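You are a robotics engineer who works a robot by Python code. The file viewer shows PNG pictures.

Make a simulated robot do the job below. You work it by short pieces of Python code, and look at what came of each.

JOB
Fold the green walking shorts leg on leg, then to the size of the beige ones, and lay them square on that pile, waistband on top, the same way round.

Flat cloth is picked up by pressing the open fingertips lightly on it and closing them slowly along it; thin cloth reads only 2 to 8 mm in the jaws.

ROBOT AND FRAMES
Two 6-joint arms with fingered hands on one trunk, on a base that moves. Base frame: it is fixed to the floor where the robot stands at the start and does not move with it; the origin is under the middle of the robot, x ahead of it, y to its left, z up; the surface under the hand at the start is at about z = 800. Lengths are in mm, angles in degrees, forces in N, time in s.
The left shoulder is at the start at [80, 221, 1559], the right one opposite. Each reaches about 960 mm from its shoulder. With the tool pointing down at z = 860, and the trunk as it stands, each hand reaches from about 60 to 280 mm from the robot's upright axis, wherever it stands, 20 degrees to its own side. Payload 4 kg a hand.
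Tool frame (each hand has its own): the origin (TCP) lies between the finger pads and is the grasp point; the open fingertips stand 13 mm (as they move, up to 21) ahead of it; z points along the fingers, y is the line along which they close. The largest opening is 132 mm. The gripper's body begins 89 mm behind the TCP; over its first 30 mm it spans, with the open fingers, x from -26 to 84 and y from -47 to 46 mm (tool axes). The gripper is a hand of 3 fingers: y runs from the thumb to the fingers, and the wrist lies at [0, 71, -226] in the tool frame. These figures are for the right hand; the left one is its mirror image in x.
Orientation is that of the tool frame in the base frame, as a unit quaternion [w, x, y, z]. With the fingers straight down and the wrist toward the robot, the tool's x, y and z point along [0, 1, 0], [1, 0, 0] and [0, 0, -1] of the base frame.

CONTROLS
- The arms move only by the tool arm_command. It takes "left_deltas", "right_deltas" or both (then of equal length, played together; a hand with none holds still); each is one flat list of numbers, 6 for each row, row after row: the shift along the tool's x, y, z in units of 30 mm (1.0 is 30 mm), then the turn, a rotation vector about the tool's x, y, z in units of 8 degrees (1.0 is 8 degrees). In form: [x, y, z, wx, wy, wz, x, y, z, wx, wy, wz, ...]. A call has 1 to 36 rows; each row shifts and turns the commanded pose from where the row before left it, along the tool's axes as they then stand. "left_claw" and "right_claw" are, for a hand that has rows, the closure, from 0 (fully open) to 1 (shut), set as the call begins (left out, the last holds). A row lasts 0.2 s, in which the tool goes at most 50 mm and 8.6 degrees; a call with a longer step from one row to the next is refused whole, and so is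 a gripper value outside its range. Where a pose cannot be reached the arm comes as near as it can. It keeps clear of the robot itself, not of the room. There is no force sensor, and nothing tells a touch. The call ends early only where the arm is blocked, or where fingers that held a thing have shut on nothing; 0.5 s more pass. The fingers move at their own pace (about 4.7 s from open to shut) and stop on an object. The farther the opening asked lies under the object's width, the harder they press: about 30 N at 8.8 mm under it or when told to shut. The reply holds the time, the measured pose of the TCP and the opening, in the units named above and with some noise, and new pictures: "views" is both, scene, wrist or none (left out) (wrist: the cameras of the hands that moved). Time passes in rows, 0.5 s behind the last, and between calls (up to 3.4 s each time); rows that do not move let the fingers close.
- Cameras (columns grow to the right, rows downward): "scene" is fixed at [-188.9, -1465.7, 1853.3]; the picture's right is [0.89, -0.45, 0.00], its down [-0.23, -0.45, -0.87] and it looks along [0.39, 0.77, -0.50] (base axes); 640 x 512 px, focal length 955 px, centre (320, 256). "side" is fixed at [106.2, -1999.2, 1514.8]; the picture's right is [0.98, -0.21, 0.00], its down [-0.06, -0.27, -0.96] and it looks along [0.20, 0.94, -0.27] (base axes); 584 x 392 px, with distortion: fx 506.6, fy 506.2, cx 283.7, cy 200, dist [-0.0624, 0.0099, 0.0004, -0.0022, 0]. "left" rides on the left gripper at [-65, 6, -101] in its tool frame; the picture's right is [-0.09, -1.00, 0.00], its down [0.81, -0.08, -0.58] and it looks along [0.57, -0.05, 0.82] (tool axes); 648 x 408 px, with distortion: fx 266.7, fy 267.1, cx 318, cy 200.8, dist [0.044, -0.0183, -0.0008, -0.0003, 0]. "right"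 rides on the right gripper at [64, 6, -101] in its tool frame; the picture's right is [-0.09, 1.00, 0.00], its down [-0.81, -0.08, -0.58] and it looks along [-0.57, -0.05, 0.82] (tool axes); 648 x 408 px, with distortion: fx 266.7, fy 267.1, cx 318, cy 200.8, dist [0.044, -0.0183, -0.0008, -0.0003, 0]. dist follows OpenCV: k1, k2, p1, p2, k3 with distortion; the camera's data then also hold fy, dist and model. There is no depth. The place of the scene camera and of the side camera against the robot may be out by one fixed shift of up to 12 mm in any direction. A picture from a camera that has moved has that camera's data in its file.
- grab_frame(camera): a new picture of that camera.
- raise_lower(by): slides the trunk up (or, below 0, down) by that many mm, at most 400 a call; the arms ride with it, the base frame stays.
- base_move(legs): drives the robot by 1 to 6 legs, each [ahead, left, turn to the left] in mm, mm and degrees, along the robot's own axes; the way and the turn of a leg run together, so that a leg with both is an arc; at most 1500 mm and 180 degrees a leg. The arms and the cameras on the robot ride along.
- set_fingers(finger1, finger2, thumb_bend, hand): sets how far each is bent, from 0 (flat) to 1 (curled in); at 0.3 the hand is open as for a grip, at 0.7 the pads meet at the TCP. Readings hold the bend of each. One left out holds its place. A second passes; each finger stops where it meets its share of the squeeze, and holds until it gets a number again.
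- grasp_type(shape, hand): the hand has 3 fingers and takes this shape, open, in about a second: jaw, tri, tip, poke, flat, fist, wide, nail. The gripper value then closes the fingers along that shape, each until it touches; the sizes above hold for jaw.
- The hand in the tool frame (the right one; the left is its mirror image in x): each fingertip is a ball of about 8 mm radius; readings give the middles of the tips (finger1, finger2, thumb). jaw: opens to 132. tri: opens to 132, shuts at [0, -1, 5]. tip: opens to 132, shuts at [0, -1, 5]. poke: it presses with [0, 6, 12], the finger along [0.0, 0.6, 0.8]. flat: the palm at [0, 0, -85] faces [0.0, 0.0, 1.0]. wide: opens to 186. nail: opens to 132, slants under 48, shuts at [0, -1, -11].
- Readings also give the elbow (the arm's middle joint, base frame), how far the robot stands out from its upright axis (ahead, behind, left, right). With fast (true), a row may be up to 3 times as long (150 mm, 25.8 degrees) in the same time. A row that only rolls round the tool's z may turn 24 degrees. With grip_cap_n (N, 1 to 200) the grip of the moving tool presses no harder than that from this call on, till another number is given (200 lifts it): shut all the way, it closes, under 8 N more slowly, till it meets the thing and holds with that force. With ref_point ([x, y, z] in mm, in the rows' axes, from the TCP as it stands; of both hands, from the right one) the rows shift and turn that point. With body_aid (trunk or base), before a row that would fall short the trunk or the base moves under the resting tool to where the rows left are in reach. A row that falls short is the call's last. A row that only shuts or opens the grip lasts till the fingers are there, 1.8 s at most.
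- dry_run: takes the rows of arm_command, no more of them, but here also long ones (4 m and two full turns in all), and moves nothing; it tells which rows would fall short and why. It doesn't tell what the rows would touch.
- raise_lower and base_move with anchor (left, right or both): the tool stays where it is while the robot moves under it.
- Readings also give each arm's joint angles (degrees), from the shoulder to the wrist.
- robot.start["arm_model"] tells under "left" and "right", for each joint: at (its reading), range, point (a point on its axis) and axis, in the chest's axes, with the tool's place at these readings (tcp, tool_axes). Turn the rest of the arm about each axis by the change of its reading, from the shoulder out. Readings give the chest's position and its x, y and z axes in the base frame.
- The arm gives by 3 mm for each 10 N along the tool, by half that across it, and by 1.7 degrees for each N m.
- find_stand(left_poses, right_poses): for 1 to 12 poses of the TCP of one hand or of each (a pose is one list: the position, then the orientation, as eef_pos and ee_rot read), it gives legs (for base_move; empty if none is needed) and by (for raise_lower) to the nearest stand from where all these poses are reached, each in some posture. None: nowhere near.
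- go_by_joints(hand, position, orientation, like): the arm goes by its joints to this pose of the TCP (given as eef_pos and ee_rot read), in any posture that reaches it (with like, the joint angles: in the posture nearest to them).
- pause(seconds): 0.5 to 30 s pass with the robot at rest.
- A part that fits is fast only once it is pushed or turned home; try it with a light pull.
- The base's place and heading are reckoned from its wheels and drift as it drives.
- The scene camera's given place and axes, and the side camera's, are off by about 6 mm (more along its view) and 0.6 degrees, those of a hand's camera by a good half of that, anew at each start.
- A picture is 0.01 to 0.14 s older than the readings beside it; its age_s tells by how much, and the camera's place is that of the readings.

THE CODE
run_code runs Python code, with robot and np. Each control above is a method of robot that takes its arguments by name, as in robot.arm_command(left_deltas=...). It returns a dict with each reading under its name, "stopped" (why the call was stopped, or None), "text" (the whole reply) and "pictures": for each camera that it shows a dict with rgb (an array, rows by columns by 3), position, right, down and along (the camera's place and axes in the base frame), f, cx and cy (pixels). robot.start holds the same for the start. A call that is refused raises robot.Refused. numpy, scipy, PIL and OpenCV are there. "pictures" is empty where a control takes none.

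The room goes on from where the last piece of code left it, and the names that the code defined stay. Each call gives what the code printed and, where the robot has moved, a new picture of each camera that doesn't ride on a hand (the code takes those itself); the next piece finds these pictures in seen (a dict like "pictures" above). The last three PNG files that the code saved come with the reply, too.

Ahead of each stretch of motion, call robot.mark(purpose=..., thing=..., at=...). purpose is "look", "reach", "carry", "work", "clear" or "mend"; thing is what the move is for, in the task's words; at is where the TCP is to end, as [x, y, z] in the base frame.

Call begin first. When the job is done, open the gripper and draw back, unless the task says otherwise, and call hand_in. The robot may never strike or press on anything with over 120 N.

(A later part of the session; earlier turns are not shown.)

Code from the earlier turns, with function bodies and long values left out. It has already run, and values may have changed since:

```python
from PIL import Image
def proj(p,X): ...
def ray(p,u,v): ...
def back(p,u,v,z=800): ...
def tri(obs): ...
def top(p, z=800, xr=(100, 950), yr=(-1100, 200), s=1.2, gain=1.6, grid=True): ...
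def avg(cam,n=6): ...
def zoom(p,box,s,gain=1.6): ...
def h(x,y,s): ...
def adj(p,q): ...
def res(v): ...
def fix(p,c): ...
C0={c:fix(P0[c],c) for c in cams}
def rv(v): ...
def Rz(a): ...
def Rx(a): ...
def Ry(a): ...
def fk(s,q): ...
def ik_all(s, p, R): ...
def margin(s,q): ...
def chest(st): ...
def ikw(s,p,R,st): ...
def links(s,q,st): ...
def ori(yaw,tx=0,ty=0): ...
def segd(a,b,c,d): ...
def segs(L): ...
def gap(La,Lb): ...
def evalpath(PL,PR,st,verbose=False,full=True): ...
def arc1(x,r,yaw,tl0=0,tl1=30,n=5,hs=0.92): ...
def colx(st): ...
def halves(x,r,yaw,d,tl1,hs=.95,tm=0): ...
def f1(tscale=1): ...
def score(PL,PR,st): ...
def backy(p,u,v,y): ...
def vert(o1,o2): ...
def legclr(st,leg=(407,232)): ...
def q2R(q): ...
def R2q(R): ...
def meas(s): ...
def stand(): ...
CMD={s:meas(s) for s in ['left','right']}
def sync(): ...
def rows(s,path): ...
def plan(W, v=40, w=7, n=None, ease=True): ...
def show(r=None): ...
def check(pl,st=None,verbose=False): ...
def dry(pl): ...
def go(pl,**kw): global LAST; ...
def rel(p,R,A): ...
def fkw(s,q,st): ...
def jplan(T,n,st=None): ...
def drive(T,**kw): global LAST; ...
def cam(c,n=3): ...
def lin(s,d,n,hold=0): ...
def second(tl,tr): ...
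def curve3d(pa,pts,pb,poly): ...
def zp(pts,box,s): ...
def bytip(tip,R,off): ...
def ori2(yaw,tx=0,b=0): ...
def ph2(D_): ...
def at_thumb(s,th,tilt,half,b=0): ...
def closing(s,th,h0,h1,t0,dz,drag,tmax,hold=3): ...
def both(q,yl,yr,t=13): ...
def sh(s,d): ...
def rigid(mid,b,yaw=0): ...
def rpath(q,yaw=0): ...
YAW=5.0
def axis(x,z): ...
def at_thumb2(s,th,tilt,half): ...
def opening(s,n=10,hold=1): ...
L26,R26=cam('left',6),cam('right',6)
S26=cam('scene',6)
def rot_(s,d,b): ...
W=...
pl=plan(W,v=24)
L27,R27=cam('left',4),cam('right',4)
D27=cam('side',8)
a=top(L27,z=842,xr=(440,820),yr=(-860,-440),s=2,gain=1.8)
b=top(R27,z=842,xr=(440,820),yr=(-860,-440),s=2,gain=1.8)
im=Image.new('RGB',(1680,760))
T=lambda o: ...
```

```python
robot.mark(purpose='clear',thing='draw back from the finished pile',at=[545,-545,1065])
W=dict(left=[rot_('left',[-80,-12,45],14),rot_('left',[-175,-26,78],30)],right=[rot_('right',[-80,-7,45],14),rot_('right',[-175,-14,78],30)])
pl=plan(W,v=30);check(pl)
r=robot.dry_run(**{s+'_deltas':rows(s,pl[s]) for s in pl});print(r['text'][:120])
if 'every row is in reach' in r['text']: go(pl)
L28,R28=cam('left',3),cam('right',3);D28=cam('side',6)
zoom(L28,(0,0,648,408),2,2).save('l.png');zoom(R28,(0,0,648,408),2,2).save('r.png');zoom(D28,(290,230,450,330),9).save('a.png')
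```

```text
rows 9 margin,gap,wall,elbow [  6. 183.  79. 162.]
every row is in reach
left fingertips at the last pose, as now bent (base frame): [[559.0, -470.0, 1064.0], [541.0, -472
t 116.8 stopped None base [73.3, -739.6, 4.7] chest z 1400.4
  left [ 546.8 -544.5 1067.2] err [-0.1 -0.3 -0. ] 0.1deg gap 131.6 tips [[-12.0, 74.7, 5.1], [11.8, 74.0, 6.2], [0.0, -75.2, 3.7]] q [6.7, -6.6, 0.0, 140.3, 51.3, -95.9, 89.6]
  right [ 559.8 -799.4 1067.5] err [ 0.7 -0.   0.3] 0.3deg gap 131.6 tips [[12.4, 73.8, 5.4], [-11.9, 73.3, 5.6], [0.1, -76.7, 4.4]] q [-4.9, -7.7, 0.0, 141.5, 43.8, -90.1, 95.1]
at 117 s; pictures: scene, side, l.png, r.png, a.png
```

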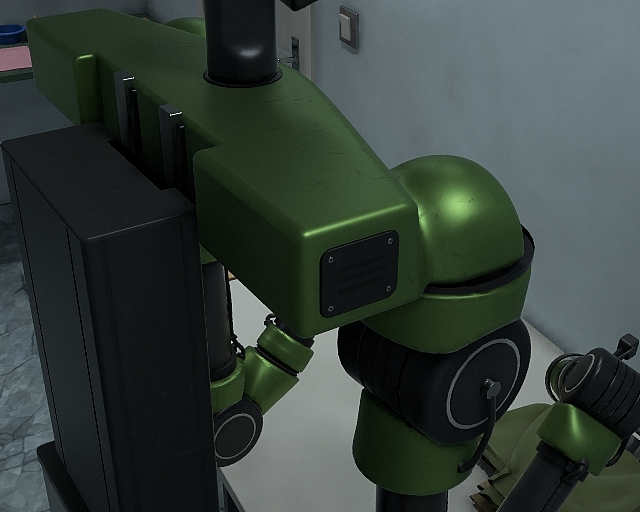

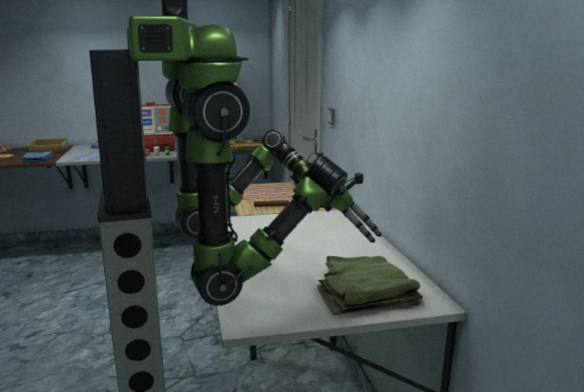

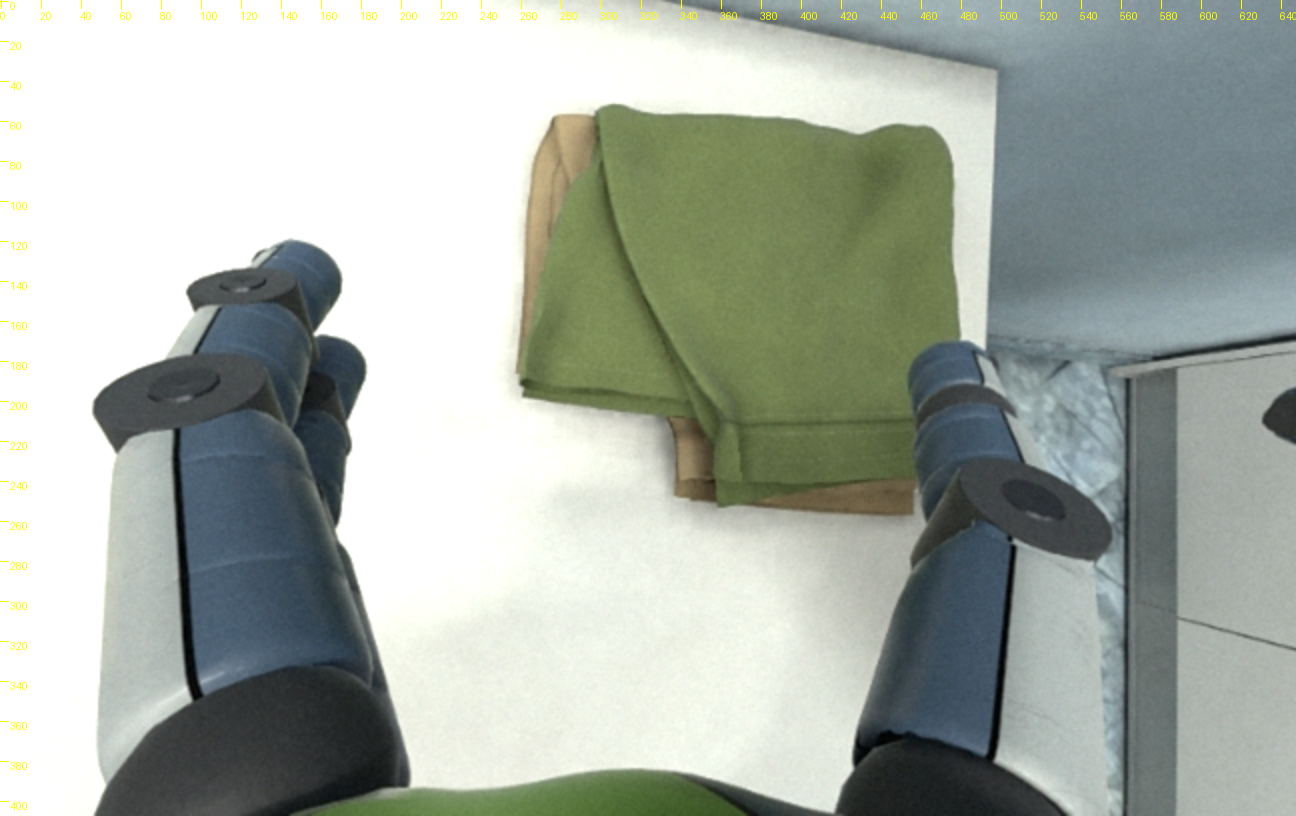

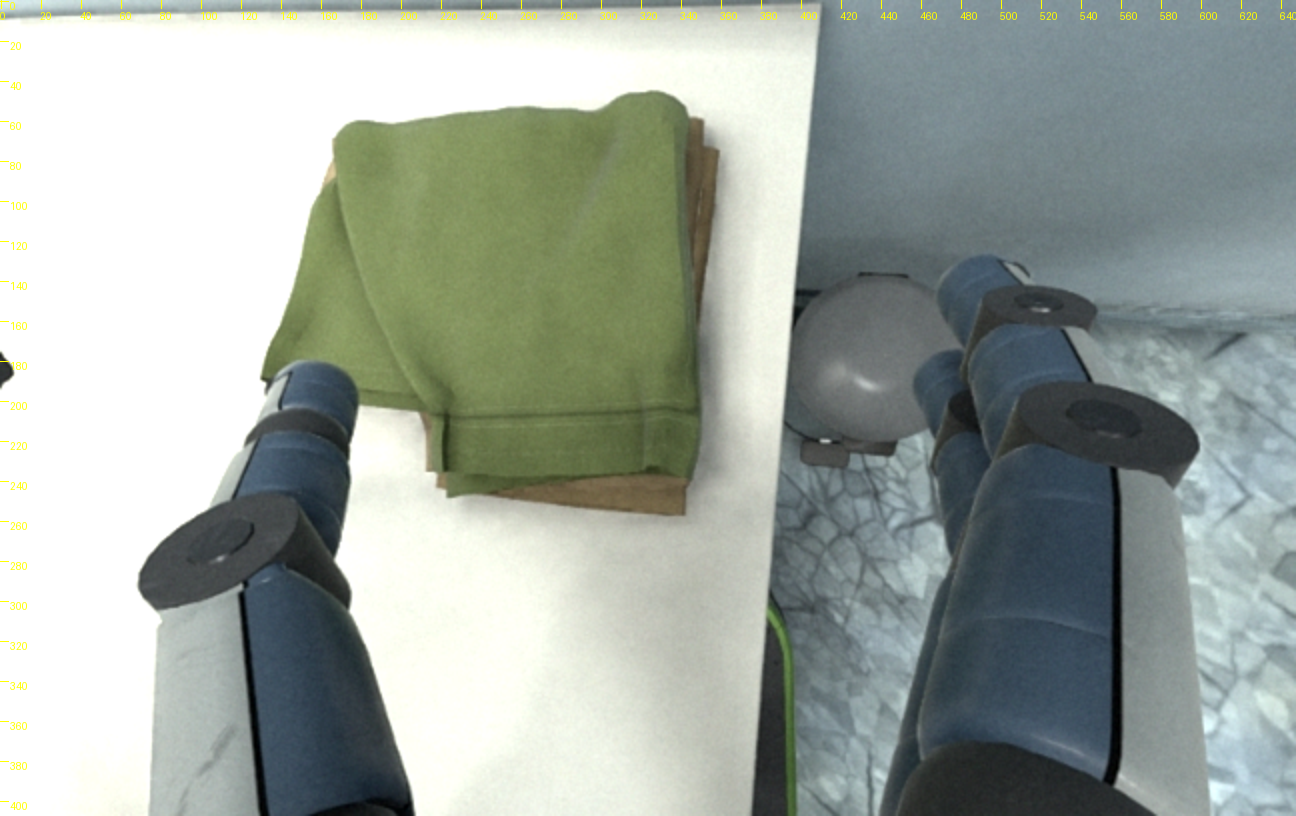

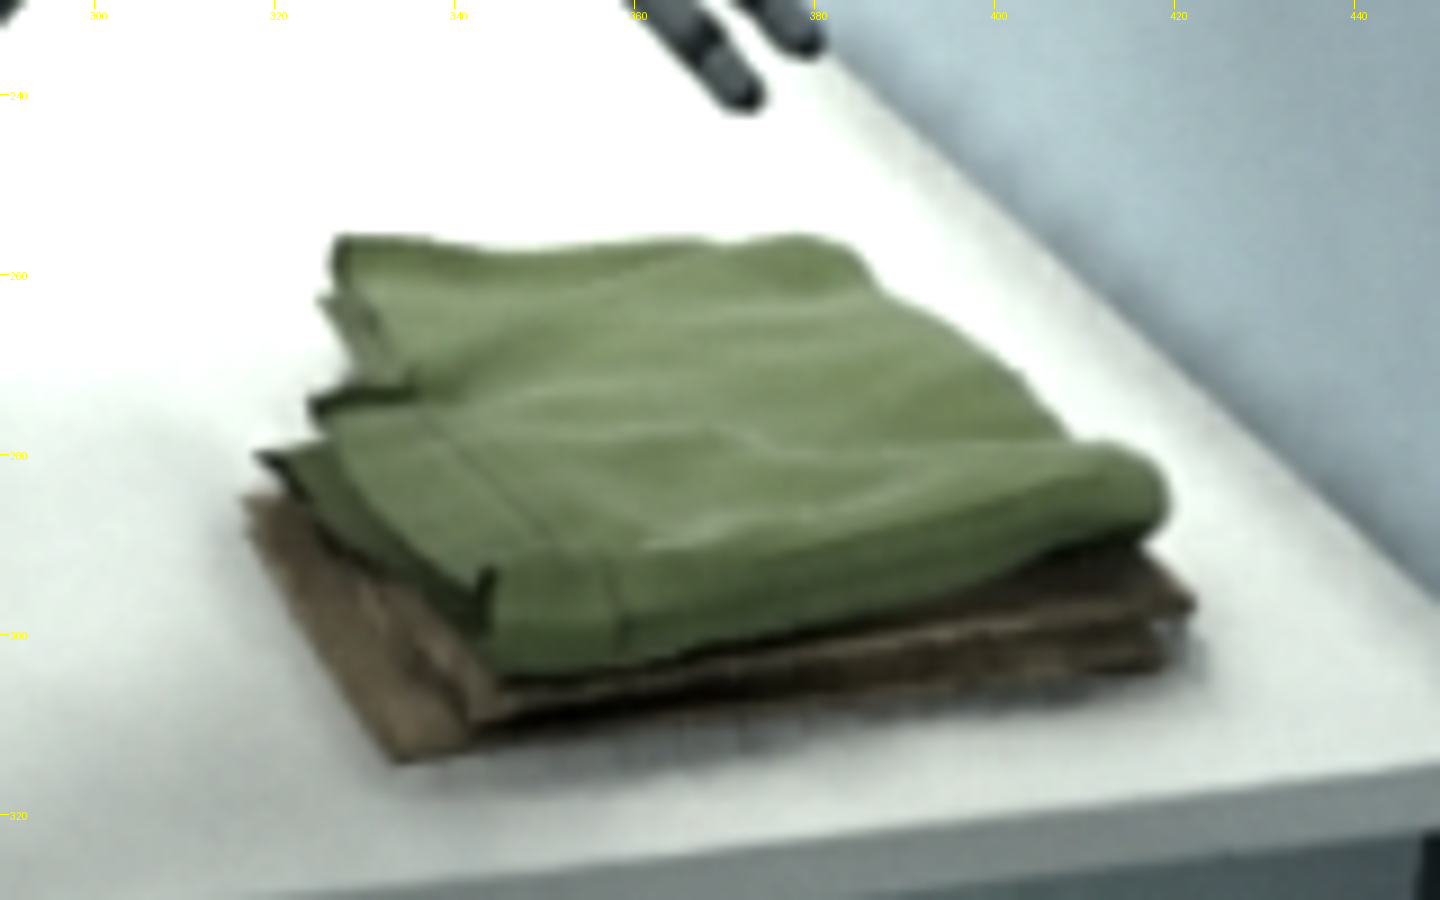

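Request:
hand_in()

```text
Handed in.
```

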